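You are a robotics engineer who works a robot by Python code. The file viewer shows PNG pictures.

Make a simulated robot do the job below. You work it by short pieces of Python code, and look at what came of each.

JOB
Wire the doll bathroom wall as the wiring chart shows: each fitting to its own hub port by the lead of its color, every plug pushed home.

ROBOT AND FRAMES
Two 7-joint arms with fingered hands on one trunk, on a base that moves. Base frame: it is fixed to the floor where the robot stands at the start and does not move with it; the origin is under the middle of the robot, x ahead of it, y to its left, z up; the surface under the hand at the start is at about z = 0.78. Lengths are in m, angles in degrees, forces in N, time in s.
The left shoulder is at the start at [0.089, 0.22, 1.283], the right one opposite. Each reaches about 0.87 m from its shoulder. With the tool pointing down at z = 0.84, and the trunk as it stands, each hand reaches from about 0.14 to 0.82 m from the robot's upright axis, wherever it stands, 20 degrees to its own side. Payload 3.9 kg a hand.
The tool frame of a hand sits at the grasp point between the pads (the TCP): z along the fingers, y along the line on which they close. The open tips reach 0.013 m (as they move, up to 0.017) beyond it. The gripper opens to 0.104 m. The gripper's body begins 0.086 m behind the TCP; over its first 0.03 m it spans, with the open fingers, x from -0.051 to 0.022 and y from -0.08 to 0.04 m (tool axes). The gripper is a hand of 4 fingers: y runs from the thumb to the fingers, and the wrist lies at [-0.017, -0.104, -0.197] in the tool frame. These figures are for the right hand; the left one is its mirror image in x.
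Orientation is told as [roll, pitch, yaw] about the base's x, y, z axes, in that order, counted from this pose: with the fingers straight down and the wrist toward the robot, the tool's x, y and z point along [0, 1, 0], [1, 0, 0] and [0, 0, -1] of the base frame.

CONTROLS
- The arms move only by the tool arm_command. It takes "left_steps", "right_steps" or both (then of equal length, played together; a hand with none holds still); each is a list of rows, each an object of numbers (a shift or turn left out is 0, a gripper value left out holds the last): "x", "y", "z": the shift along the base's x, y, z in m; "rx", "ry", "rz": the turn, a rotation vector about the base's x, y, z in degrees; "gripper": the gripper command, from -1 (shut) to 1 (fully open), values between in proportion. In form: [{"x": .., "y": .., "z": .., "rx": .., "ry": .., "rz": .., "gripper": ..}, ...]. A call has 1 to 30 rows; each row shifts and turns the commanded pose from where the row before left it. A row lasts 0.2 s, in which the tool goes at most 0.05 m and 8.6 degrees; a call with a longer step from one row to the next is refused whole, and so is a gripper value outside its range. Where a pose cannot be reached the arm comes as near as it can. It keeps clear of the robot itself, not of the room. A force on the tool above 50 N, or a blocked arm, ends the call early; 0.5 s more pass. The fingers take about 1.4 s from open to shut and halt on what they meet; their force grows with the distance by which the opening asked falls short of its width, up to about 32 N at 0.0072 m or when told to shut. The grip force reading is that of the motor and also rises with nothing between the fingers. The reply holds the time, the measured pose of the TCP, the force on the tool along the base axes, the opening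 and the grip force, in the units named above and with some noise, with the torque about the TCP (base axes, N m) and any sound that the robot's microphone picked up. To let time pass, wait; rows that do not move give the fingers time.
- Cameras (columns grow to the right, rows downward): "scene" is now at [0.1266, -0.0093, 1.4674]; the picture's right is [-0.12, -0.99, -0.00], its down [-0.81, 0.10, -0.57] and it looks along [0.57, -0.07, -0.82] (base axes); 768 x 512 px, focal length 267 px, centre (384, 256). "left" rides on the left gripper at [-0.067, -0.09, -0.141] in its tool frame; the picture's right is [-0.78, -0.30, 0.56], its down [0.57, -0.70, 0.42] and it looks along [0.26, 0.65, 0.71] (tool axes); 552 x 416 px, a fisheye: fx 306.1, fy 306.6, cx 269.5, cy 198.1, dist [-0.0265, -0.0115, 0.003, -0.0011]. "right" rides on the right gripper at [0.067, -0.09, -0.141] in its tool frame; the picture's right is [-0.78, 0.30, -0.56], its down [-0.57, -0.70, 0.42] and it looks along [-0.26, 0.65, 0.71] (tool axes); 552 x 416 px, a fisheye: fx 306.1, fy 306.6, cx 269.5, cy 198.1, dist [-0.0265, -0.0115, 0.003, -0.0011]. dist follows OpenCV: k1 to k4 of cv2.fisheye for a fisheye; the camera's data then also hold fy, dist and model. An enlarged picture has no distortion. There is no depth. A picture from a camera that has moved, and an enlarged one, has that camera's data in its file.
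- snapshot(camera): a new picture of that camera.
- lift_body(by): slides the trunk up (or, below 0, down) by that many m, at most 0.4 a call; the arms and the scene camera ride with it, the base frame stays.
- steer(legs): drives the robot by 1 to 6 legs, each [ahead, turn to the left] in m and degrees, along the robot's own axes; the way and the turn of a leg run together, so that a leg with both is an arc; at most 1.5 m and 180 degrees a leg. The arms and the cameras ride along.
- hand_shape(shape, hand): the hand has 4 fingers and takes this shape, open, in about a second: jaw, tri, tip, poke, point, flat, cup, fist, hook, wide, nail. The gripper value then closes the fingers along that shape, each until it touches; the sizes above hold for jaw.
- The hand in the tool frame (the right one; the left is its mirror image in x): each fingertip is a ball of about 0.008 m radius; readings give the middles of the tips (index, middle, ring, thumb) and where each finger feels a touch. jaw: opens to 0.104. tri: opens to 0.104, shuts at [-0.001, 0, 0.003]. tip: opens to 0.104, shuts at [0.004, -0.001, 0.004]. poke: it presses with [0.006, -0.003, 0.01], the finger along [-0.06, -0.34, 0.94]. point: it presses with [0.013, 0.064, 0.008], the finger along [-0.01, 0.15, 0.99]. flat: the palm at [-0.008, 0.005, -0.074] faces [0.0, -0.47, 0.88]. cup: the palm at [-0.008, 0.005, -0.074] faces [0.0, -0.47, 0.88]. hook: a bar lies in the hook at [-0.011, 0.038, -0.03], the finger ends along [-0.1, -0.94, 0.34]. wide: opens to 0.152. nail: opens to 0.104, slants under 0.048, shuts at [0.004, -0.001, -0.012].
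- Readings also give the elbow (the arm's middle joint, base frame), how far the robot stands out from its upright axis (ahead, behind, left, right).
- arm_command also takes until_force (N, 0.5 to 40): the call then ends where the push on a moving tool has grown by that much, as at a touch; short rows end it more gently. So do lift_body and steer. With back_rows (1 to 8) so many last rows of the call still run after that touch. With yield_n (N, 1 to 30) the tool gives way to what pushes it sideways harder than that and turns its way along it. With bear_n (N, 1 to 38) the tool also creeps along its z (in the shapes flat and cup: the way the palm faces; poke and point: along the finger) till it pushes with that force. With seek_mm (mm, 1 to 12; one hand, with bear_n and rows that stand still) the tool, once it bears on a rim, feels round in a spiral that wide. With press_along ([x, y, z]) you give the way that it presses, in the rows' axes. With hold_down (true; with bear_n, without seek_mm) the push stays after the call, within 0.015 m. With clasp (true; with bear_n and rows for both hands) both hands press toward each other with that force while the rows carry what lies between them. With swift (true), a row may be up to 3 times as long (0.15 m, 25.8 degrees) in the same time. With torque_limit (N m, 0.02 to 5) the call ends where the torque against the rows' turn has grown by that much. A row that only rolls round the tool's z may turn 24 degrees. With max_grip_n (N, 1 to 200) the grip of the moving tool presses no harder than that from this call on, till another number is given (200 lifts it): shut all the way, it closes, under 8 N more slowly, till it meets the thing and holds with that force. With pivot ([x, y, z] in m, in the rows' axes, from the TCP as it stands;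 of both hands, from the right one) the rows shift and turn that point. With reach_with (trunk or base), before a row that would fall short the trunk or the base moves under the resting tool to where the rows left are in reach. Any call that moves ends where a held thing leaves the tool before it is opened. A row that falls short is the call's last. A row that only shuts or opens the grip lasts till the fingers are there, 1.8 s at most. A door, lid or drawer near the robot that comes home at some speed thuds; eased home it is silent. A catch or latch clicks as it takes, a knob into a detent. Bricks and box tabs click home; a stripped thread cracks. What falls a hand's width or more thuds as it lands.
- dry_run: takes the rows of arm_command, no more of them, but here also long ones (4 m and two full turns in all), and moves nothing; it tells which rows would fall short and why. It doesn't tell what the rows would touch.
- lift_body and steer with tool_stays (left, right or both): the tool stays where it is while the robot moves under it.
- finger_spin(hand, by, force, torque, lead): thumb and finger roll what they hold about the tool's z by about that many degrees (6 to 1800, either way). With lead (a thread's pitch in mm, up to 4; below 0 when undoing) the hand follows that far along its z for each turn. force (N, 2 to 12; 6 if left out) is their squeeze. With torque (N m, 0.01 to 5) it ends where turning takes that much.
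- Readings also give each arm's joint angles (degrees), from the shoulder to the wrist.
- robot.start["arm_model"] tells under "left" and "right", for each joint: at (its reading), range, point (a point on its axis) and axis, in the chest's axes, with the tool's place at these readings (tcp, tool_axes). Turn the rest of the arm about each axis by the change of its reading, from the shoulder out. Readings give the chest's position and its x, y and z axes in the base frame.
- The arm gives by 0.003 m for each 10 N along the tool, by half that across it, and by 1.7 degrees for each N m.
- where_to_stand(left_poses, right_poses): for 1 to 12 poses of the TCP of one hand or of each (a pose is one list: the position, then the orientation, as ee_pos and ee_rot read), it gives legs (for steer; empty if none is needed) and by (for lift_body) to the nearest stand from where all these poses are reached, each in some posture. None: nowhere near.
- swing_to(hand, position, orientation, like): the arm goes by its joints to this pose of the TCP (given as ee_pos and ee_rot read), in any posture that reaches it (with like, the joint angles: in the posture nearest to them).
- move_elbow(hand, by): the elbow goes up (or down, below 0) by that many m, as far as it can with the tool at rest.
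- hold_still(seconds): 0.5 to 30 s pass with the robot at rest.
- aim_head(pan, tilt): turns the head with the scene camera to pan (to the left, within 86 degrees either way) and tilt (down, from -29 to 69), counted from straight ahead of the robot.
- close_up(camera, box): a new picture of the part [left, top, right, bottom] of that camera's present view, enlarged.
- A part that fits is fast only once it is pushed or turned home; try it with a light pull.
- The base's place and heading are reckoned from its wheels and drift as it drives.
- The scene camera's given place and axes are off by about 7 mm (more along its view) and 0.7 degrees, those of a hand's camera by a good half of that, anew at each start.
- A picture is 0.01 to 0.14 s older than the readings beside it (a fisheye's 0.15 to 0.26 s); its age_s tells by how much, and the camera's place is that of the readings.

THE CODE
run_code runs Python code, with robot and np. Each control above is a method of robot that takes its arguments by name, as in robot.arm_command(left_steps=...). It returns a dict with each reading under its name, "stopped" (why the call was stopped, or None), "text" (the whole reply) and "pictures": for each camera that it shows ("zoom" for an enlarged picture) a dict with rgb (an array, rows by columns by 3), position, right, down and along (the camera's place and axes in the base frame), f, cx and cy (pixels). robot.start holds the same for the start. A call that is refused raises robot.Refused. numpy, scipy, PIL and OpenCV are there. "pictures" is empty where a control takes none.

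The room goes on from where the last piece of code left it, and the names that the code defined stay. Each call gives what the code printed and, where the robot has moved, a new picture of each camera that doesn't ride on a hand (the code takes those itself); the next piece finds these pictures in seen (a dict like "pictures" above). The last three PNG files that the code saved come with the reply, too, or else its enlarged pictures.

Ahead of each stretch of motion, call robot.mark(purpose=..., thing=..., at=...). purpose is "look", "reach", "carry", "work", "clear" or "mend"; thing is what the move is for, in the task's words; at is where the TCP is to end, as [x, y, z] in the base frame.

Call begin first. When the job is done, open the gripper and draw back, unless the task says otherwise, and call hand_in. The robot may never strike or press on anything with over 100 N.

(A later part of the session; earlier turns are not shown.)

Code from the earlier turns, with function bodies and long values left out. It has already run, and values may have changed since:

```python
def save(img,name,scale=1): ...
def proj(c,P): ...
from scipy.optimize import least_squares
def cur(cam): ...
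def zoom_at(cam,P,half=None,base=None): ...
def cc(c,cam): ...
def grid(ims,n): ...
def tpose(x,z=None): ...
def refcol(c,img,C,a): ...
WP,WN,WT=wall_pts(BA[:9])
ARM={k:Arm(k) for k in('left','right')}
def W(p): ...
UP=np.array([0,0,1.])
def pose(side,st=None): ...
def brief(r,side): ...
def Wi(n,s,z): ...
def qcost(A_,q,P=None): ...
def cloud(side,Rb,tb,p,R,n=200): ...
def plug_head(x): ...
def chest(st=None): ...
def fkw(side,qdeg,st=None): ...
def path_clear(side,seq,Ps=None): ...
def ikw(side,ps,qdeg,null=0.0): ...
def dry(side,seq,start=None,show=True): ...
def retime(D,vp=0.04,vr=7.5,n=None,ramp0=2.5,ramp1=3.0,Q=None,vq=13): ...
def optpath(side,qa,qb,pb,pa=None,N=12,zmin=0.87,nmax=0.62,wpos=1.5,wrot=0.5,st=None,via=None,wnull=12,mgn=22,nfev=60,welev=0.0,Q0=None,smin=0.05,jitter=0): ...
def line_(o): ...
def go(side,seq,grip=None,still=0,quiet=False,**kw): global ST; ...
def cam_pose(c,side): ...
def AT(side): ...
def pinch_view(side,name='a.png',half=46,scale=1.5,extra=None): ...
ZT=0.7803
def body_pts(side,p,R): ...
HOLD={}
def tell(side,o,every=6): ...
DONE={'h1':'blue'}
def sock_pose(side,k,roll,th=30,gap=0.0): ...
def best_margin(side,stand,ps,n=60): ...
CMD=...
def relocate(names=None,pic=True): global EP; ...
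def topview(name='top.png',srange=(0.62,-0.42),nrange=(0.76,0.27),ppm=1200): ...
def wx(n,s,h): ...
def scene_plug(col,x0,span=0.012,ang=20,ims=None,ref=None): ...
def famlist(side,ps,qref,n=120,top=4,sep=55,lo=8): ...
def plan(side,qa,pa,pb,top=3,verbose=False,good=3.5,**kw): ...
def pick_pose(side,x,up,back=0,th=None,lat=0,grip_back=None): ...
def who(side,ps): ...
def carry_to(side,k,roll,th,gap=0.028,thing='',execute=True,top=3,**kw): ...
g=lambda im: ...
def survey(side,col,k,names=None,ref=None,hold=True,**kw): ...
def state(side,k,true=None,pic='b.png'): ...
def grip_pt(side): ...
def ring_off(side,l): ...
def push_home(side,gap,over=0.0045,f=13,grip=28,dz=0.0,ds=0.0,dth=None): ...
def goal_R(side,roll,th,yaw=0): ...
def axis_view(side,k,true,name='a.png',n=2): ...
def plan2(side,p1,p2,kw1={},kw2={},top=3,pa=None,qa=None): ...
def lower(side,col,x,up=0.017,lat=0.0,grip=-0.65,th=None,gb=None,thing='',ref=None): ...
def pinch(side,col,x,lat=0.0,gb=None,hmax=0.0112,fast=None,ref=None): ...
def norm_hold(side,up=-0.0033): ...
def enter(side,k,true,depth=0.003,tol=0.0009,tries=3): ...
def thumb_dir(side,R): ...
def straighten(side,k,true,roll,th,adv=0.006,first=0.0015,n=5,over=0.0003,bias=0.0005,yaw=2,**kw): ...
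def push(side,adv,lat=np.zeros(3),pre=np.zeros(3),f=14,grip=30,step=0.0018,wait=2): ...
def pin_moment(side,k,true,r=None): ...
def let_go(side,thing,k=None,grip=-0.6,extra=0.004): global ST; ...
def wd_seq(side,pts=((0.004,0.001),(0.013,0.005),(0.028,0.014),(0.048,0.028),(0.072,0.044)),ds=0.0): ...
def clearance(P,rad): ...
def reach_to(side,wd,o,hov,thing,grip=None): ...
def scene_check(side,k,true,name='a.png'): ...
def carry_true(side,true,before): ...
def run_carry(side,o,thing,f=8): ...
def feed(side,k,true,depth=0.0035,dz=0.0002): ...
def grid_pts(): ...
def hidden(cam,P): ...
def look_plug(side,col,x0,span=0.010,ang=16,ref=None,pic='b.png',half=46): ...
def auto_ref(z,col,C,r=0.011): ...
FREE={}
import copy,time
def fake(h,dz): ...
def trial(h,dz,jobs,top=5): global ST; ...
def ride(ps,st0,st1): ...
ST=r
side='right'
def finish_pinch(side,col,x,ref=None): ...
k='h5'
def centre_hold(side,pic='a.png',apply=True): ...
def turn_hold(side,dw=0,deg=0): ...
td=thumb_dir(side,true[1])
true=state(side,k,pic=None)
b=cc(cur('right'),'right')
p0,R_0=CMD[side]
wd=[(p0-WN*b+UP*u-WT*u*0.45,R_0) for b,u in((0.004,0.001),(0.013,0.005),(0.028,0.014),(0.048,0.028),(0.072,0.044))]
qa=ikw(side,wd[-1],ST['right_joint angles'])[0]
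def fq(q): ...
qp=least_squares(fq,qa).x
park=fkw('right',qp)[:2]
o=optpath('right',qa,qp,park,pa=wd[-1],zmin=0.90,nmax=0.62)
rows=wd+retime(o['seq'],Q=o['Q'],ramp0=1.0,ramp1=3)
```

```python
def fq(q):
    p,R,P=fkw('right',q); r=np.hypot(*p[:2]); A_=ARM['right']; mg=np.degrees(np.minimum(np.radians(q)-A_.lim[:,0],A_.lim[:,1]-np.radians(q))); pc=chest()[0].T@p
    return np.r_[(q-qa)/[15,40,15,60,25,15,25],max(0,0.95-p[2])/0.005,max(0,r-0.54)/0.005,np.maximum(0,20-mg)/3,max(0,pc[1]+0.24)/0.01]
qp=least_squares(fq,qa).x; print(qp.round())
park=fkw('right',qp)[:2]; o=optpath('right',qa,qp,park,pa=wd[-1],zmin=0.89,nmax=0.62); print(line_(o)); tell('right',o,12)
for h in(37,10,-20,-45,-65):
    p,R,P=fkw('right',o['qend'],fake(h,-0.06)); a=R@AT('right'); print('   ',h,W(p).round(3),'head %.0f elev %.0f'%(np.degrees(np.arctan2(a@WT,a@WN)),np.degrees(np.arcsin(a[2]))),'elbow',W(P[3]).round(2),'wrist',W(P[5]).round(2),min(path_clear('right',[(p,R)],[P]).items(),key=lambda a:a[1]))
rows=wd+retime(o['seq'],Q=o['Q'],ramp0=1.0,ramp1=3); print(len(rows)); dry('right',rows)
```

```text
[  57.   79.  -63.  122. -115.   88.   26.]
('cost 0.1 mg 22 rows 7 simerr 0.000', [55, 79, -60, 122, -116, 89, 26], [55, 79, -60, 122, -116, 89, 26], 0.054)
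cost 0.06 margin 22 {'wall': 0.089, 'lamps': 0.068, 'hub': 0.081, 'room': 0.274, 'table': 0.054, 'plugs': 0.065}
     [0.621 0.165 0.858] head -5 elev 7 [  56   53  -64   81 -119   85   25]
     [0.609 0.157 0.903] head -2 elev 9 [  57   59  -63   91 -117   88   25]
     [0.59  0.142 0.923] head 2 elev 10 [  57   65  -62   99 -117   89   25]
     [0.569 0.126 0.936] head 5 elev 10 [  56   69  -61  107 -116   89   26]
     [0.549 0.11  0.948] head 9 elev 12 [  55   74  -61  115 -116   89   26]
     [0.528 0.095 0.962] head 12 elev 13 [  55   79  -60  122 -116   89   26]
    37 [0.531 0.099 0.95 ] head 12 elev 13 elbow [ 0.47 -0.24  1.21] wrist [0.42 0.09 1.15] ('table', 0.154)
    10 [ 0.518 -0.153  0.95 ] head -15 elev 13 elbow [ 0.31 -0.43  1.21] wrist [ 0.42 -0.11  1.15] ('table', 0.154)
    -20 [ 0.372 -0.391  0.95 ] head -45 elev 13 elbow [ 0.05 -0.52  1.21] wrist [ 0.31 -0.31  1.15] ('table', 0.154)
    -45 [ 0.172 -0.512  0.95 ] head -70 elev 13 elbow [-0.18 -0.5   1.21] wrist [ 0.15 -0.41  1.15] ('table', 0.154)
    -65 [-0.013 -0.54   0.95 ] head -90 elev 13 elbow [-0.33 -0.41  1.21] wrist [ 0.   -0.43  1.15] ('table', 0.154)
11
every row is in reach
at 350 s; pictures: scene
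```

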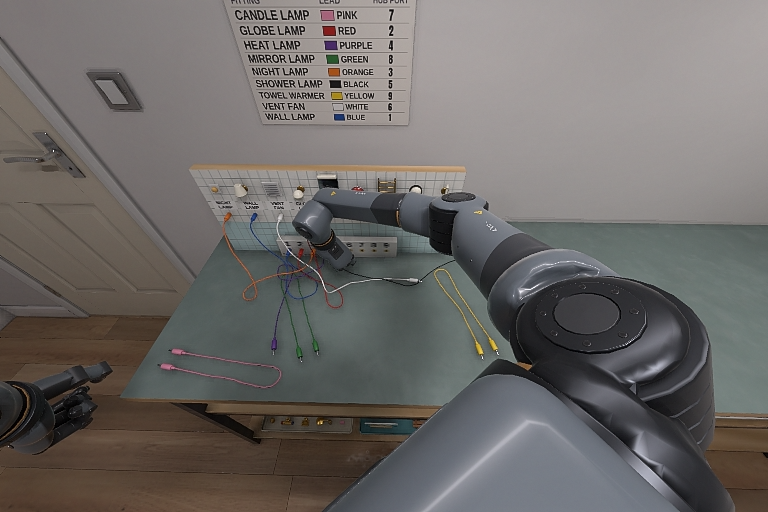

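```python
robot.mark(purpose='clear',thing='black plug in hub port 5',at=[float(v) for v in park[0]])
go('right',rows)
save(cur('right')['rgb'],'a.png',1.5); topview('top.png',srange=(0.62,-0.5),nrange=(0.92,0.27),ppm=1100)
```

```text
t 352.5 stop None | right [0.525, -0.1198, 0.9498] [27.4, 37.3, -118.3] F [-0.1, 0.2, 0.5] open 0.0215 grip 0.0 q [54.9, 78.0, -60.3, 122.2, -116.2, 89.0, 26.0]
    ["right joints allow a turn about the tool's z of: [230.0, -70.0]"]
    off cmd mm [-1.3  1.7 -0.1] deg [ 0.04 -0.29  0.32]
at 352 s; pictures: scene, a.png, top.png
```

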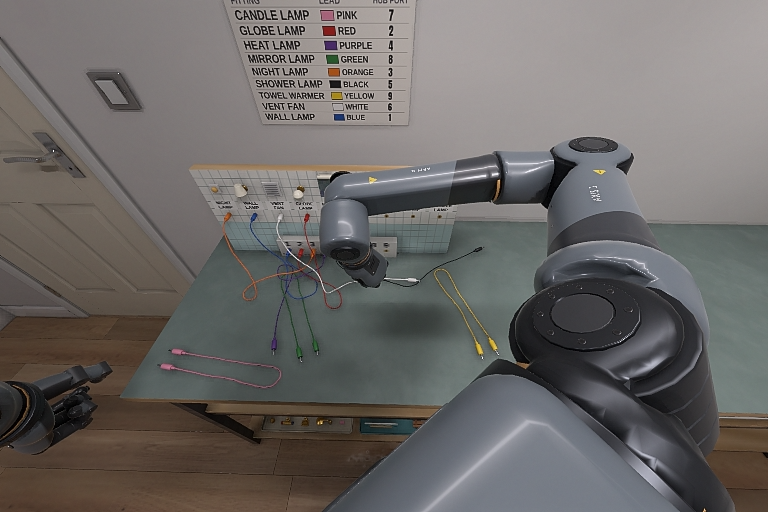

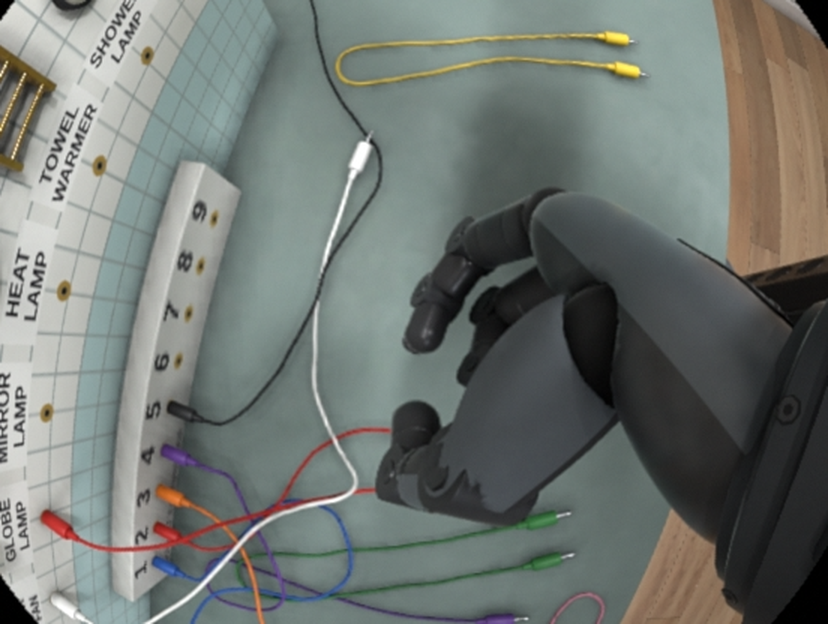

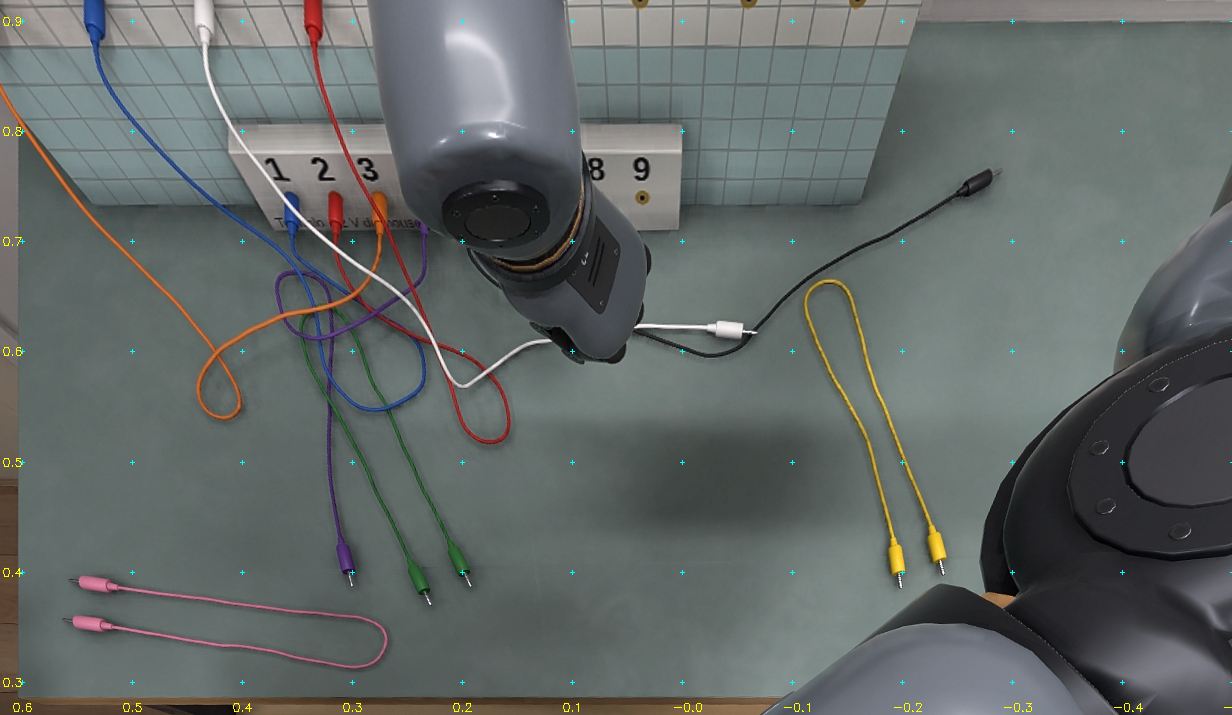

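```python
ims=[]
for nm,col_,x0 in(('k1','black',wx(0.753,-0.266,-64)),('whiteB','white',wx(0.62,-0.042,-94))):
    x=scene_plug(col_,x0,ims=ims,ref='auto'); FREE[nm]=(col_,*W(tpose(x)[0])[:2],plug_head(x))
save(grid(ims,2),'a.png',1.5); FREE.pop('k2',None); FREE['whiteB']=FREE['whiteB'][:3]+(-94,)
TL_={nm:pick_pose('left',wx(n,s,h),0.009) for nm,(c_,n,s,h) in FREE.items()}
for k_ in('h6','h7','h8','h9'): TL_[k_]=sock_pose('left',k_,-20,29)
for k_ in('f5','f6','f7','f8','f9'): TL_[k_]=sock_pose('left',k_,0,32)
print({k_:round(min(v for kk,v in clearance(*body_pts('left',*TL_[k_])).items() if kk!='table'),3) for k_ in FREE})
print(' '*14,' '.join('%4s'%k_[:4] for k_ in TL_))
for h in(-30,-40,-50,-60,-70):
    for dz in(0,-0.06): print('%4d %6.2f   '%(h,dz),' '.join('%4d'%best_margin('left',(0,0,h,dz),p,n=60) for p in TL_.values()))
```

```text
black n,s [ 0.7506 -0.2671] head -62.1 0.9 0.71
white n,s [ 0.6175 -0.0425] head -96.6 0.65 0.69
{'whiteB': np.float64(0.04), 'purple': np.float64(0.177), 'g1': np.float64(0.2), 'g2': np.float64(0.183), 'y1': np.float64(0.203), 'y2': np.float64(0.2), 'k1': np.float64(0.022), 'p1': np.float64(0.163), 'p2': np.float64(0.198)}
               whit purp   g1   g2   y1   y2   k1   p1   p2   h6   h7   h8   h9   f5   f6   f7   f8   f9
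 -30   0.00      50   48   33   32   43   47   -1   53   51   25   29   24   19   40   34   29   28   17
 -30  -0.06      40   36   26   25   33   38   -1   41   38   27   27   21   24   36   27   16   28   24
 -40   0.00      44   46   30   28   40   45   12   51   49   28   31   25   28   42   36   28   32   31
 -40  -0.06      33   34   29   28   28   42   32   39   37   28   27   22   24   37   28   29   24   27
 -50   0.00      39   44   38   39   35   38   32   49   48   34   34   32   30   38   39   32   27   26
 -50  -0.06      29   37   34   23   35   31   39   41   41   20   21   23   22   29   27   27   29   28
 -60   0.00      31   37   37   33   40   37   37   42   40   38   33   34   33   30   37   38   33   31
 -60  -0.06      26   31   36   28   29   34   45   39   19   33   33   23   28   35   29   33   27   26
 -70   0.00      30   37   36   36   32   37   45   31   21   40   45   39   38   36   34   33   37   35
 -70  -0.06      30   27   34   26   24   31   45   29   31   41   37   35   31   40   33   28   34   29
at 352 s; pictures: a.png
```

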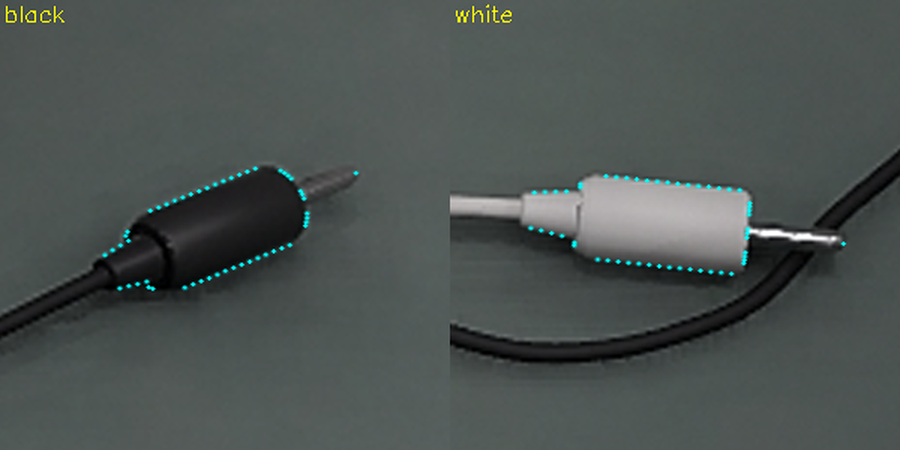

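```python
REAL=ST; RES={}
def trialL(h,dz,jobs,top=3,show=1):
    global ST
    ST=fake(h,dz)
    try:
        for nm,k_ in jobs:
            col_,n,s,hh=FREE[nm]; hov=pick_pose('left',wx(n,s,hh),0.045); L=[]; g_=sock_pose('left',k_,-20,26,0.045) if k_[0]=='h' else sock_pose('left',k_,0,28,0.045)
            for qa in famlist('left',hov,[20,90,-50,100,-125,70,-15],top=top):
                o=plan('left',qa,hov,g_,top=2,zmin=0.89,nmax=0.60)[0]; L.append((o['score'],qa,o))
            L=sorted(L,key=lambda a:a[0]); RES[h,dz,nm,k_]=L
            for sc,qa,o in L[:show]: print(h,dz,nm,k_,'from',qa.round().astype(int),'m',int(qcost(ARM['left'],np.radians(qa)).min()),'sc %.1f mg %d rows %d'%(sc,o['mg'],len(o['rows'])),o['qend'].round().astype(int),{k2:v for k2,v in o['clear'].items() if v<0.015})
    finally: ST=REAL
JOBS=[('whiteB','h6'),('p1','h7'),('g2','h8'),('y1','h9'),('purple','f6'),('k1','f8'),('y2','f7'),('p2','f9')]
t0=time.time(); trialL(-45,-0.06,JOBS); print(time.time()-t0)
```

```text
-45 -0.06 whiteB h6 from [  68   96 -107  113 -147   39  -38] m 17 sc 1.6 mg 17 rows 16 [  62   79 -107   84 -112   89   13] {}
-45 -0.06 p1 h7 from [   2  114 -107   85  -30   45   -6] m 33 sc 2.7 mg 11 rows 17 [  35   74  -65   83 -129  105    6] {}
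-45 -0.06 g2 h8 from [   4  122  -87  112 -135  -37 -118] m 25 sc 4.8 mg 8 rows 25 [  48   72  -89   99   64 -104 -149] {}
-45 -0.06 y1 h9 from [  65   80 -103  110 -100   13 -139] m 33 sc 3.5 mg 18 rows 27 [  69   63 -109   72 -105   95   14] {}
-45 -0.06 purple f6 from [-11 118 -95 109  47  53  37] m 28 sc 3.4 mg 19 rows 29 [  18   96  -35   98 -113   96    0] {}
-45 -0.06 k1 f8 from [  65   45  -78   49 -128   66  -46] m 35 sc 2.0 mg 13 rows 15 [  61   76  -73   85 -110  103    9] {}
-45 -0.06 y2 f7 from [  94   64 -128  110 -145   11  -69] m 18 sc 2.5 mg 18 rows 25 [  96   86 -124   93  -96   83   10] {}
-45 -0.06 p2 f9 from [   0  114 -110   90  -27   39   -9] m 32 sc 3.9 mg 7 rows 22 [  62   62  -66   73 -117  109    8] {}
96.17443466186523
at 352 s; pictures: none, as the robot has not moved
```

```python
t0=time.time(); trialL(-62,-0.06,JOBS); print(time.time()-t0)
```

```text
-62 -0.06 whiteB h6 from [-25   0  30 124   4 -68  57] m 20 sc 2.0 mg 11 rows 17 [ -5   1  43  92 -52 -97 134] {}
-62 -0.06 p1 h7 from [ -25  102 -110   84   16   40  -39] m 36 sc 1.9 mg 22 rows 17 [   7   93  -52   89 -117   93   13] {}
-62 -0.06 g2 h8 from [ -30  114  -83  103 -111  -61 -133] m 33 sc 3.6 mg 9 rows 25 [  16   92  -67  108   65  -96 -146] {}
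-62 -0.06 y1 h9 from [  77  101 -123  122 -140    7  -95] m 22 sc 3.8 mg 17 rows 26 [  65   84 -117   83  -99   85   18] {}
-62 -0.06 purple f6 from [-30 106 -99 102  64  72  26] m 35 sc 3.5 mg 15 rows 29 [-11 132 -47 104 -81  56   2] {}
-62 -0.06 k1 f8 from [  42   72  -60   69 -131   69  -40] m 32 sc 1.4 mg 21 rows 15 [  30  103  -55   96 -101   93   11] {}
-62 -0.06 y2 f7 from [  -5   91  -32  115 -112   21 -130] m 28 sc 2.8 mg 23 rows 26 [-10 120 -31 100 -89  75   8] {}
-62 -0.06 p2 f9 from [ -27  101 -110   89   22   36  -46] m 36 sc 3.3 mg 10 rows 22 [  35   88  -49   87 -109  105   12] {}
77.7678370475769
at 352 s; pictures: none, as the robot has not moved
```

```python
t0=time.time(); trialL(-52,0.0,JOBS); print(time.time()-t0)
```

```text
-52 0.0 whiteB h6 from [-23  12  11 111   0 -59  71] m 32 sc 1.7 mg 17 rows 16 [  0   4  28  78 -50 -95 145] {}
-52 0.0 p1 h7 from [-33  99 -81  75 -17  41 -12] m 33 sc 1.9 mg 16 rows 17 [  21   73  -58   76 -132   99    8] {}
-52 0.0 g2 h8 from [ -20  108  -75  100 -121  -44 -129] m 38 sc 4.3 mg 10 rows 24 [  20   68  -63   91   50 -105 -153] {}
-52 0.0 y1 h9 from [  60   80 -105  108 -133    8 -105] m 30 sc 3.4 mg 18 rows 26 [  49   65  -92   67 -113   94   14] {}
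-52 0.0 purple f6 from [-48  15  57  78 -97  90 103] m 18 sc 3.3 mg 17 rows 29 [ -19   82    1   96 -128   97   -3] {}
-52 0.0 k1 f8 from [  55   49  -73   47 -132   61  -43] m 31 sc 1.5 mg 19 rows 15 [  46   81  -67   85 -112   96   12] {}
-52 0.0 y2 f7 from [  51   77  -92  104 -128   14 -109] m 36 sc 2.8 mg 26 rows 25 [  49   94  -78   93 -107   86   11] {}
-52 0.0 p2 f9 from [-32 100 -86  80 -12  36 -17] m 33 sc 3.1 mg 10 rows 22 [  47   67  -57   75 -121  105   10] {}
61.678926944732666
at 352 s; pictures: none, as the robot has not moved
```

```python
Fq=fake(-57,-0.06); pl=ride(pose('left'),ST,Fq)
robot.mark(purpose='reach',thing='second white plug',at=[float(v) for v in pl[0]])
r=robot.steer(legs=[[0,-93]]); ST=r; print(r['stopped'],r['robot x, y, heading'],r['chest position'])
r=robot.aim_head(pan=58,tilt=47); ST=r
for s_ in('left','right'): CMD[s_]=pose(s_); brief(r,s_)
relocate()
```

```text
None [0.0029, -0.001, -81.3] [0.0009, 0.0004, 1.2118]
t 359.1 stop None | left [0.3038, -0.4595, 0.9618] [-30.4, 35.9, 13.9] F [0.5, 0.2, 0.6] open 0.0218 grip 0.1 q [46.0, 87.4, -51.5, 124.1, -115.0, 72.2, -13.3]
t 359.1 stop None | right [-0.1599, -0.5155, 0.9479] [27.3, 37.1, 147.1] F [0.4, 0.5, 0.0] open 0.0215 grip 0.1 q [54.8, 78.1, -60.2, 122.1, -116.1, 89.0, 25.8]
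8 sockets; stand [-0.0005 -0.0009  0.0046] view [-0.  -0.1 -0.1  0.5 -0.2  0.2] rms 0.1182449826436272 robot n,s,heading [0.0004 0.0005] -57.42484768889278
at 359 s; pictures: scene, rings.png
```

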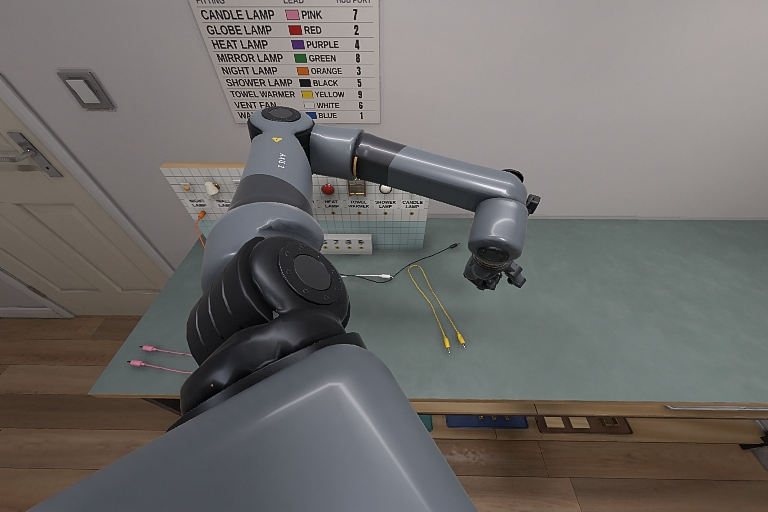

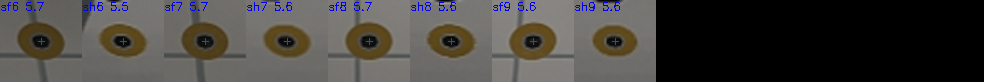

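```python
side='left'; col='white'; k='h6'; roll=-20; th=26; BACK=0.0072
_,n,s,hh=FREE['whiteB']; ims=[]; x=scene_plug(col,wx(n,s,-96),ims=ims,ref='auto'); save(ims[0],'a.png',1.5)
hov=pick_pose(side,x,0.045,back=0.02)
o1,o2=plan2(side,hov,sock_pose(side,k,roll,th,0.045),kw1=dict(zmin=0.88,nmax=0.62),kw2=dict(zmin=0.86,nmax=0.62)); tell(side,o1,12); tell(side,o2,12)
```

```text
white n,s [ 0.6174 -0.0429] head -96.5 0.62 0.69
  reach ('cost 3.4 mg 11 rows 22 simerr 0.000', [-55, 78, 20, 112, -142, 39, -71], [-64, 146, -21, 112, -34, -33, -115], 0.034) 
     then ('cost 8.5 mg 1 rows 20 simerr 0.000', [-14, 84, -33, 107, 50, -102, -155], [-16, 83, -31, 107, 49, -103, -156], 0.019)
  reach ('cost 5.2 mg 20 rows 46 simerr 0.000', [-45, 45, 10, 123, 14, -53, 99], [-44, 43, 10, 123, 14, -54, 97], 0.034) 
     then ('cost 1.3 mg 14 rows 17 simerr 0.000', [-5, 5, 33, 91, -48, -101, 138], [-6, 6, 32, 91, -47, -101, 138], 0.019)
cost 5.22 margin 20 {'wall': 0.058, 'lamps': 0.07, 'hub': 0.035, 'room': 0.243, 'table': 0.034, 'plugs': 0.131}
     [ 0.467 -0.292  0.974] head -68 elev 15 [  46   87  -52  124 -115   72  -13]
     [ 0.489 -0.306  0.93 ] head -18 elev -7 [ 29  87 -47 109 -84  45   9]
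     [ 0.521 -0.301  0.906] head 27 elev -49 [  7  83 -37 107 -53  17  28]
     [ 0.564 -0.26   0.9  ] head 145 elev -68 [-15  74 -21 113 -30  -8  51]
     [ 0.606 -0.167  0.89 ] head -145 elev -29 [-33  61  -4 121  -9 -32  76]
     [ 0.62  -0.016  0.825] head -96 elev 0 [-45  45  10 123  14 -53  99]
cost 1.27 margin 14 {'wall': 0.039, 'lamps': 0.041, 'hub': 0.035, 'room': 0.224, 'table': 0.019, 'plugs': 0.03}
     [ 0.62  -0.016  0.825] head -96 elev 0 [-44  43  10 123  14 -54  97]
     [0.618 0.004 0.868] head -84 elev 6 [-47  24  11 127 -14 -50 109]
     [0.615 0.045 0.874] head -66 elev 7 [-44  10  10 125 -37 -57 120]
     [0.613 0.09  0.876] head -45 elev 7 [-36   3  13 121 -50 -72 128]
     [0.621 0.128 0.866] head -22 elev 6 [-23   1  21 111 -54 -89 132]
     [0.65  0.149 0.816] head -0 elev 1 [  -5    5   33   91  -48 -101  138]
at 359 s; pictures: a.png
```

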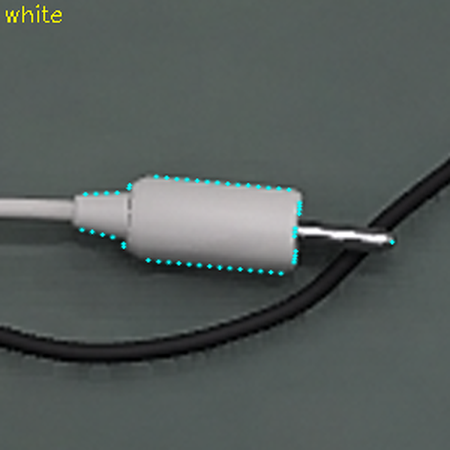

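```python
REAL=ST; q0=np.array(ST['left_joint angles']); pk=pick_pose(side,x,0.009)
for dz in(-0.06,0.0,0.04):
    ST=dict(REAL); ST['chest position']=list(np.array(REAL['chest position'])+[0,0,dz+0.06])
    try:
        pa=fkw(side,q0)[:2]; Rb,tb=chest(); q,m,ez=cloud(side,Rb,tb,*hov,n=200); q=np.degrees(q); sel=(q[:,5]>0)&(q[:,4]<0); o_=np.argsort(q[sel][:,0])
        print(dz,[(a.round().astype(int).tolist(),int(b)) for a,b in list(zip(q[sel][o_],m[sel][o_]))[::max(1,sel.sum()//7)]])
        if sel.any():
            qb=q[sel][np.argmax(np.minimum(m[sel],22)-0.08*np.linalg.norm(q[sel]-q0,axis=1))]; o=optpath(side,q0,qb,hov,pa=pa,zmin=0.88,nmax=0.62); print('  reach',line_(o))
            print('  pick',ikw(side,pk,o['qend'])[0].round()); o2=plan(side,o['qend'],hov,sock_pose(side,k,roll,th,0.045),top=2,zmin=0.86,nmax=0.62)[0]; print('  carry',line_(o2))
    finally: ST=REAL
```

```text
-0.06 [([-54, 76, 20, 112, -141, 40, -73], 11), ([-46, 51, 26, 113, -142, 50, -98], 19), ([-27, 116, -25, 117, -157, 30, -19], 7), ([-12, -9, 59, 118, -161, 72, -160], 2), ([16, 114, -67, 118, -156, 31, -25], 7), ([55, 114, -106, 118, -158, 31, -28], 6), ([95, 118, -145, 116, -156, 31, -36], 2), ([168, 108, 139, 112, -161, 30, -23], 2)]
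  reach ('cost 3.4 mg 11 rows 22 simerr 0.000', [-55, 78, 20, 112, -142, 39, -71], [-64, 146, -21, 112, -34, -33, -115], 0.034)
  pick [ -63.  128.  -13.  112.  -22.  -28. -145.]
  carry ('cost 8.5 mg 1 rows 20 simerr 0.000', [-14, 84, -33, 107, 50, -102, -155], [-16, 83, -31, 107, 49, -103, -156], 0.019)
0.0 [([-43, 66, 9, 105, -149, 39, -78], 15), ([-41, 46, 19, 105, -148, 44, -100], 15), ([-35, 24, 30, 106, -151, 51, -123], 13), ([-26, 6, 41, 107, -155, 57, -142], 9), ([-7, 101, -45, 110, -162, 33, -26], 2), ([-7, 101, -45, 110, -162, 33, -26], 2), ([-7, 101, -45, 110, -162, 33, -26], 2), ([-7, 101, -45, 110, -162, 33, -26], 2)]
  reach ('cost 3.2 mg 5 rows 16 simerr 0.000', [-13, 100, -38, 109, -159, 33, -30], [1, 102, -54, 110, -163, 33, -24], 0.034)
  pick [ -14.   89.  -35.  103. -161.   35.  -38.]
  carry ('cost 4.4 mg 1 rows 16 simerr 0.000', [9, 81, -53, 80, -127, 91, 10], [9, 81, -53, 80, -127, 91, 10], 0.019)
0.04 [([-38, 53, 9, 99, -152, 38, -90], 12), ([-37, 64, 1, 100, -154, 36, -75], 10), ([-34, 27, 24, 100, -152, 45, -120], 11), ([-21, 88, -28, 102, -162, 33, -39], 2), ([-21, 88, -28, 102, -162, 33, -39], 2), ([-21, 88, -28, 102, -162, 33, -39], 2), ([-21, 88, -28, 102, -162, 33, -39], 2), ([-10, -12, 60, 102, -160, 55, -167], 3)]
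  reach ('cost 3.3 mg 6 rows 20 simerr 0.000', [-30, 80, -14, 101, -158, 33, -52], [-26, 84, -21, 102, -160, 33, -45], 0.034)
  pick [ -24.   70.  -16.   95. -161.   35.  -59.]
  carry ('cost 1.8 mg 4 rows 17 simerr 0.000', [-4, 66, -29, 74, -146, 96, 2], [-5, 66, -27, 74, -147, 97, 1], 0.019)
at 359 s; pictures: none, as the robot has not moved
```

```python
qb=np.array([35,114,-86,118,-157,31,-26.])
for dh in(0,5):
    for th_ in(20,25,29):
        x2=x+[0,0,np.radians(dh)]; print(dh,th_,[ikw(side,pick_pose(side,x2,u_,back=b_,th=th_),qb)[0].round().astype(int).tolist() for u_,b_ in((0.045,0.02),(0.009,0))],who(side,pick_pose(side,x2,0.009,th=th_))[:2])
for dh in(0,5):
    x2=x+[0,0,np.radians(dh)]; hv=pick_pose(side,x2,0.045,back=0.01)
    o=optpath(side,q0,ikw(side,hv,qb)[0],hv,zmin=0.88,nmax=0.62,mgn=9); print(line_(o))
    o2=plan(side,o['qend'],hv,sock_pose(side,k,roll,th,0.045),top=2,zmin=0.86,nmax=0.62,mgn=10)[0]; print('  carry',line_(o2))
    dry(side,retime(o['seq'],Q=o['Q'])+[pick_pose(side,x2,0.025),pick_pose(side,x2,0.008)])
```

```text
0 20 [[35, 113, -85, 118, -150, 35, -35], [35, 105, -85, 114, -154, 39, -31]] [(1, 1, 'table'), (3, 5, 'table')]
0 25 [[35, 114, -86, 119, -157, 31, -26], [35, 105, -87, 114, -161, 34, -23]] [(-2, 5, 'table'), (1, 1, 'table')]
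0 29 [[7, 114, -59, 118, -161, 27, -17], [-15, 104, -35, 112, -161, 31, -24]] [(-5, 5, 'table'), (0, 1, 'table')]
5 20 [[36, 112, -85, 119, -148, 40, -32], [36, 104, -85, 114, -152, 43, -29]] [(1, 1, 'table'), (3, 5, 'table')]
5 25 [[35, 113, -86, 120, -155, 35, -24], [35, 105, -86, 115, -158, 39, -21]] [(-2, 5, 'table'), (1, 1, 'table')]
5 29 [[23, 114, -75, 120, -161, 32, -15], [5, 104, -55, 114, -161, 36, -18]] [(-5, 5, 'table'), (0, 1, 'table')]
('cost 0.2 mg 9 rows 12 simerr 0.000', [21, 113, -71, 118, -155, 32, -27], [20, 113, -70, 118, -155, 32, -27], 0.034)
  carry ('cost 0.7 mg 9 rows 16 simerr 0.000', [23, 94, -71, 90, -116, 89, 13], [23, 94, -71, 90, -116, 89, 13], 0.019)
every row is in reach
('cost 0.2 mg 11 rows 12 simerr 0.000', [21, 112, -70, 119, -153, 36, -24], [21, 112, -70, 119, -153, 36, -24], 0.034)
  carry ('cost 0.6 mg 11 rows 15 simerr 0.000', [23, 94, -71, 90, -116, 89, 13], [23, 94, -71, 90, -116, 89, 13], 0.019)
every row is in reach
at 359 s; pictures: scene
```

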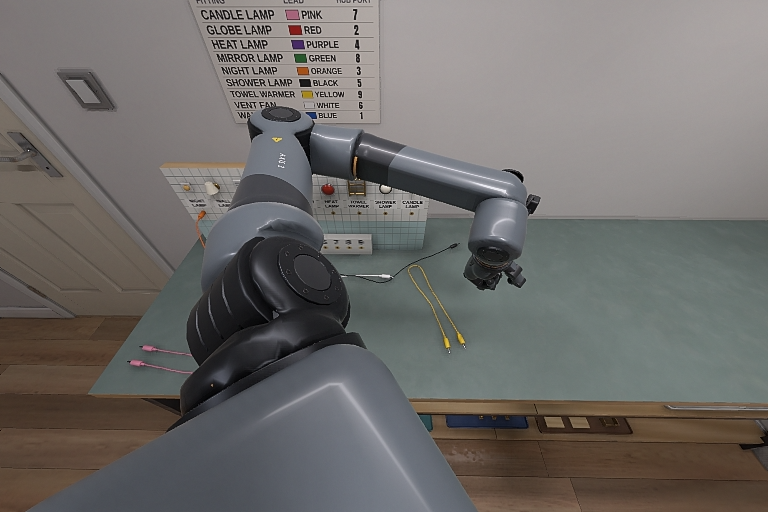

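```python
hov=pick_pose(side,x,0.045,back=0.012,th=23)
o1=optpath(side,q0,ikw(side,hov,qb)[0],hov,zmin=0.88,nmax=0.62,mgn=10); print(line_(o1),o1['clear'])
reach_to(side,[],o1,hov,'second white plug')
x,_,_=look_plug(side,col,x); pinch_view(side,'a.png',half=70,scale=1.2)
```

```text
('cost 0.2 mg 12 rows 12 simerr 0.000', [21, 113, -71, 118, -152, 33, -30], [21, 113, -70, 118, -152, 33, -30], 0.034) {'wall': 0.06, 'lamps': 0.089, 'hub': 0.037, 'room': 0.245, 'table': 0.034, 'plugs': 0.141}
every row is in reach
t 362.4 stop None | left [0.5565, -0.2729, 0.8122] [-21.9, 7.5, -8.4] F [0.4, 0.3, 0.8] open 0.0218 grip 0.2 q [18.6, 113.0, -67.8, 118.3, -151.9, 33.4, -30.1]
    ["left joints allow a turn about the tool's z of: [0.0, -330.0]"]
    off cmd mm [-0.8 -0.8  0.6] deg [-0.03  0.03  0.01]
plug [ 0.5474 -0.2896] n,s [ 0.6177 -0.0443] head -96.3 inl 0.94 sc 0.9 | pinch rel (fwd,left,up) mm [-18.4  -0.9  46.5]
at 362 s; pictures: scene, b.png, a.png
```

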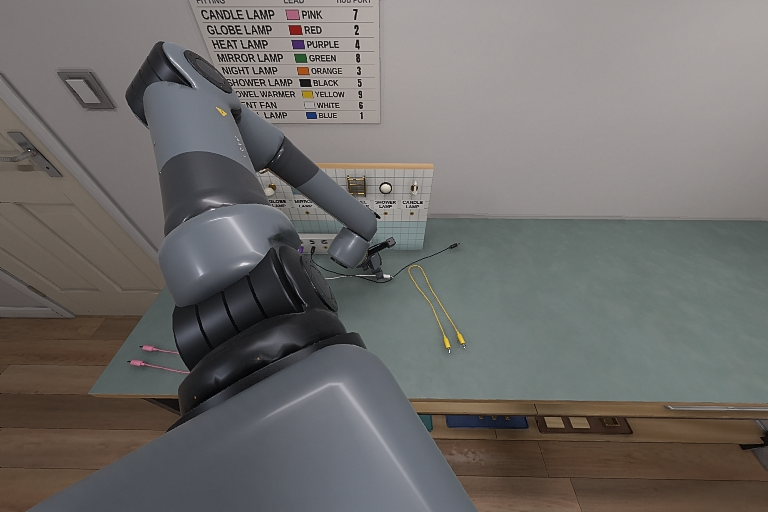

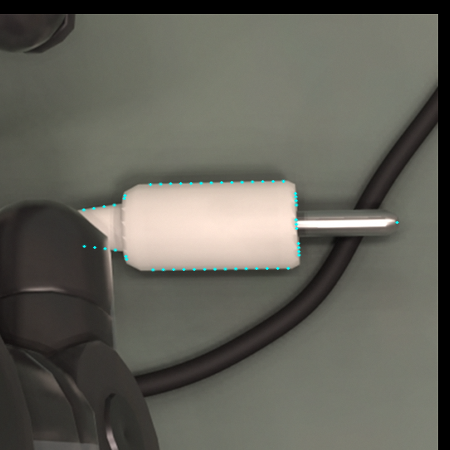

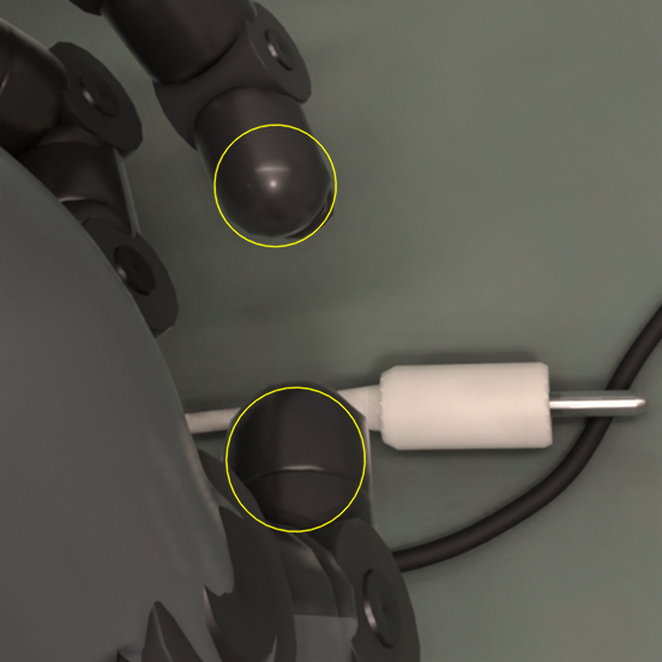

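```python
x,_,_=lower(side,col,x,up=0.017,lat=-0.002,grip=-0.65,th=23,thing='second white plug'); pinch_view(side,'a.png',half=60,scale=1.2)
```

```text
t 363.7 stop None | left [0.5531, -0.2831, 0.7834] [-21.9, 7.5, -8.5] F [-0.3, -0.6, 0.0] open 0.0179 grip 0.1 q [18.1, 106.7, -67.7, 114.5, -154.8, 35.5, -29.5]
    ["left joints allow a turn about the tool's z of: [0.0, -330.0]"]
    off cmd mm [-1.1  0.1  1.3] deg [-0.09  0.01 -0.1 ]
plug [ 0.5481 -0.2872] n,s [ 0.6174 -0.0419] head -96.3 inl 0.75 sc 0.75 | pinch rel (fwd,left,up) mm [-6.9  2.2 18. ]
at 364 s; pictures: scene, b.png, a.png
```

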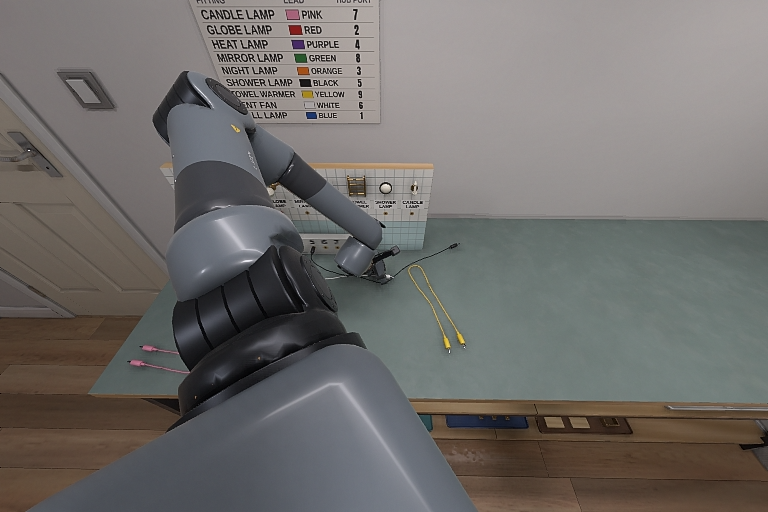

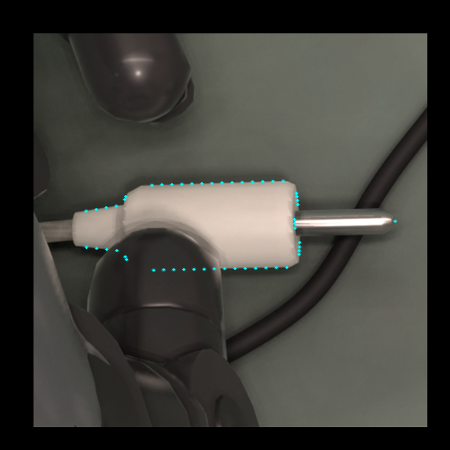

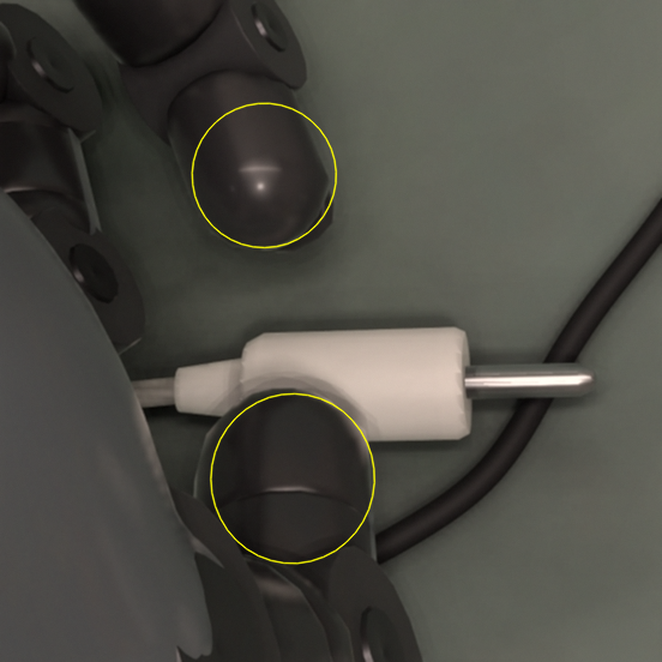

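```python
BACK=0.007; ok=pinch(side,col,x,lat=-0.0028,hmax=0.0118); print(ok)
```

```text
t 365.4 stop stopped in row 6 (left hand): the force on the tool changed by as much as was asked; the commanded pose now lies on the row's line, as far along as the tool got | left [0.5533, -0.2856, 0.7759] [-21.9, 7.4, -8.4] F [0.6, -0.8, 0.9] open 0.018 grip 0.1 q [17.9, 105.1, -67.7, 113.3, -155.5, 35.8, -29.4]
    ['left_touch: [[-0.0043, 0.0184, -0.0047], -, -, -]', "left joints allow a turn about the tool's z of: [0.0, -290.0]", "stopped in row 6 (left hand): the force on the tool changed by as much as was asked; the commanded pose now lies on the row's line, as far along as the tool got"]
    off cmd mm [0. 0. 0.] deg [0. 0. 0.]
   pinch height mm 11.6 torque [0.02, -0.01, -0.02]
t 367.0 stop None | left [0.553, -0.2858, 0.7754] [-21.9, 7.4, -8.4] F [-1.2, 0.4, 3.1] open 0.0065 grip 4.6 q [17.9, 104.9, -67.7, 113.1, -155.5, 35.8, -29.5]
    ['left_mean force: [-0.25, 0.74, 3.37]', 'left_touch: [[-0.0056, 0.0032, -0.0119], -, -, [-0.0001, -0.0081, -0.0081]]', 'right_mean force: [0.2, 0.11, -0.49]', "left joints allow a turn about the tool's z of: [0.0, -290.0]"]
[[-0.0076, 0.0077, -0.0113], [0.0117, -0.0023, -0.0545], [0.0296, -0.0069, -0.0603], [0.0003, -0.0139, -0.0135]]
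   pinch height mm 11.1
plug [ 0.5508 -0.2887] n,s [ 0.6205 -0.0421] head -95.9 inl 0.6 sc 0.77 | pinch rel (fwd,left,up) mm [-4.9 -0.2 11.1]
  plug centre from pinch (fwd,left,up) mm [ 4.9  0.3 -5.1] tilt 23.0 side 0.4
True
at 367 s; pictures: scene, b.png, a.png
```

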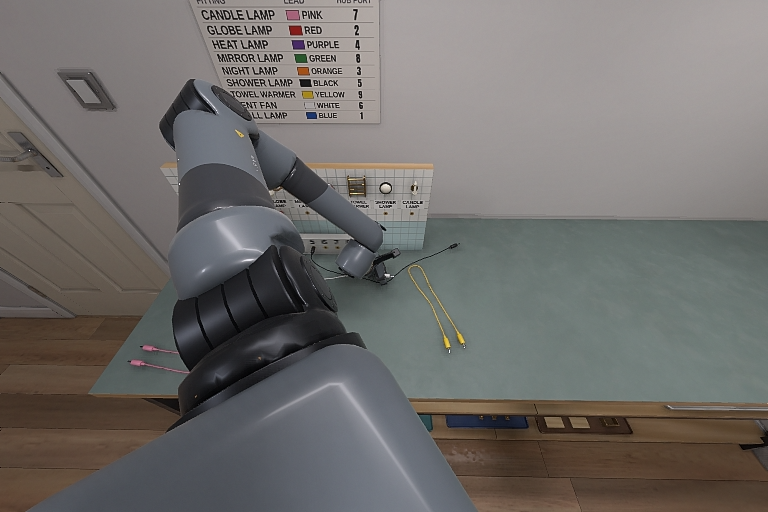

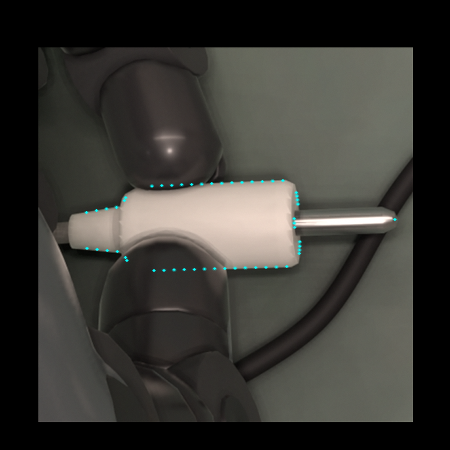

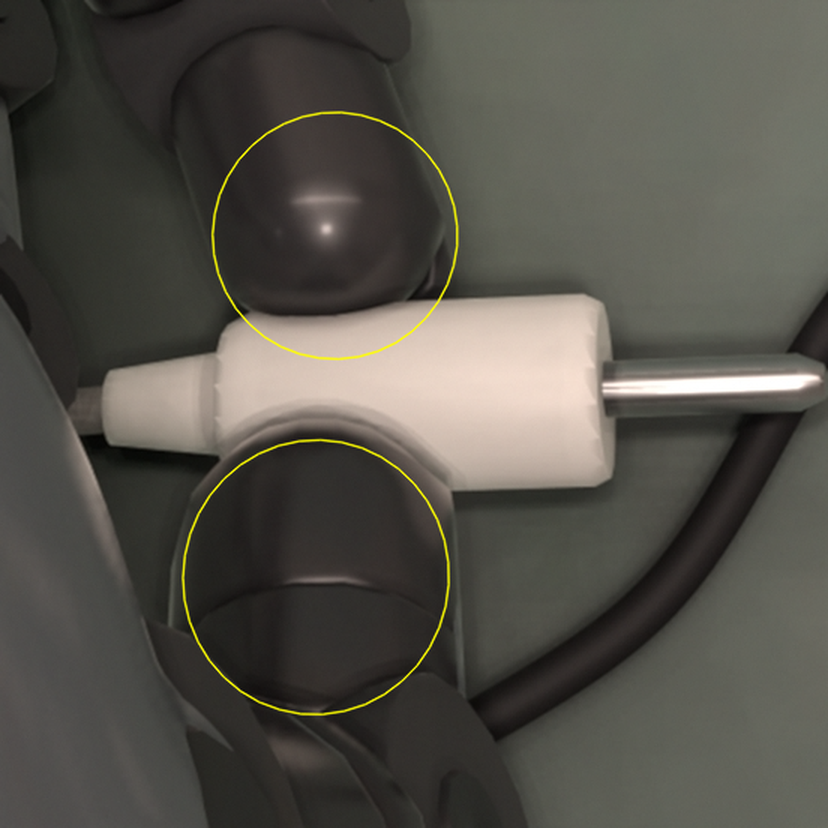

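```python
norm_hold(side)
o=carry_to(side,k,roll,th,thing='white plug to hub port 6',top=2,zmin=0.86,nmax=0.62,mgn=12)
if o['ok']:
    p,R=cam_pose(cur(side),side); z=cc(zoom_at(side,p+R@HOLD[side]['C'],half=46,base=cc(cur(side),side)),side); ref=refcol(z,z['rgb'].astype(float),p+R@(HOLD[side]['C']+HOLD[side]['a']*0.005),R@HOLD[side]['a'])
    true=survey(side,col,k,ref=ref,bmin=0.3); save(cur(side)['rgb'],'b.png',1.5)
```

```text
('cost 0.7 mg 14 rows 16 simerr 0.000', [21, 93, -68, 89, -117, 90, 12], [21, 93, -68, 89, -117, 90, 12], 0.018)
     ('cost 0.7 mg 14 rows 16 simerr 0.000', [21, 93, -68, 89, -117, 90, 12], [21, 93, -68, 89, -117, 90, 12], 0.018)
every row is in reach
cost 0.67 margin 14 {'wall': 0.036, 'lamps': 0.04, 'hub': 0.039, 'room': 0.221, 'table': 0.018, 'plugs': 0.027}
     [ 0.621 -0.038  0.823] head -96 elev -2 [  19  111  -67  117 -150   35  -32]
     [ 0.62  -0.025  0.849] head -86 elev -3 [  21  115  -66  122 -145   44  -28]
     [ 0.616 -0.01   0.869] head -77 elev -4 [  22  117  -65  125 -140   52  -23]
     [0.613 0.009 0.879] head -67 elev -5 [  23  118  -65  126 -136   59  -18]
     [0.611 0.029 0.885] head -57 elev -6 [  23  117  -65  126 -132   67  -14]
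     [0.611 0.05  0.887] head -47 elev -7 [  23  116  -65  124 -128   73   -9]
     [0.612 0.071 0.886] head -37 elev -7 [  23  113  -65  121 -124   79   -5]
     [0.616 0.091 0.88 ] head -27 elev -6 [  23  110  -65  116 -121   84    0]
     [0.623 0.11  0.868] head -18 elev -5 [  23  106  -66  110 -119   87    4]
     [0.636 0.129 0.845] head -9 elev -3 [  22  100  -67  101 -118   89    8]
     [0.653 0.148 0.815] head -1 elev 1 [  21   93  -68   89 -117   90   12]
t 371.5 stop None | left [0.6619, -0.1228, 0.8008] [-31.7, -10.0, 87.1] F [0.2, -0.5, -0.4] open 0.0054 grip 3.5 q [18.9, 93.5, -65.7, 89.6, -117.7, 89.6, 11.4]
    ['left_touch: [[-0.0056, 0.0028, -0.0114], -, -, [-0.0019, -0.0061, -0.0109]]', "left joints allow a turn about the tool's z of: [80.0, -130.0]"]
    off cmd mm [ 1.3  1.  -1.2] deg [-0.09  0.15 -0.24]
  grid pts 229 inliers 0.99 median 0.11 rings res mm [ 0.04  0.03  0.01 -0.05] off [-3.2 -0.5 -3.1  2.2  1.2 12.8]
  plug centre from pinch (fwd,left,up) mm [ 5.4 -0.6 -3.5] tilt 20.3 side 0.5
  fit [0.48] coarse 0.64 face alpha 8.6 (np.float64(0.62), np.float64(0.93)) res mm side 0.03 {4: [-0.05, -0.0, 0.6, 0.6], 5: [-0.22]} prior [-0.3  0.  -0.8]
  rings ['h6', 'h7'] tip - socket (n,s,z) mm [-30.03  -2.93   4.5 ] axis yaw -2.5 elev 4.7 camera [ -34. -110.  130.]
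at 372 s; pictures: scene, survey.png, b.png
```

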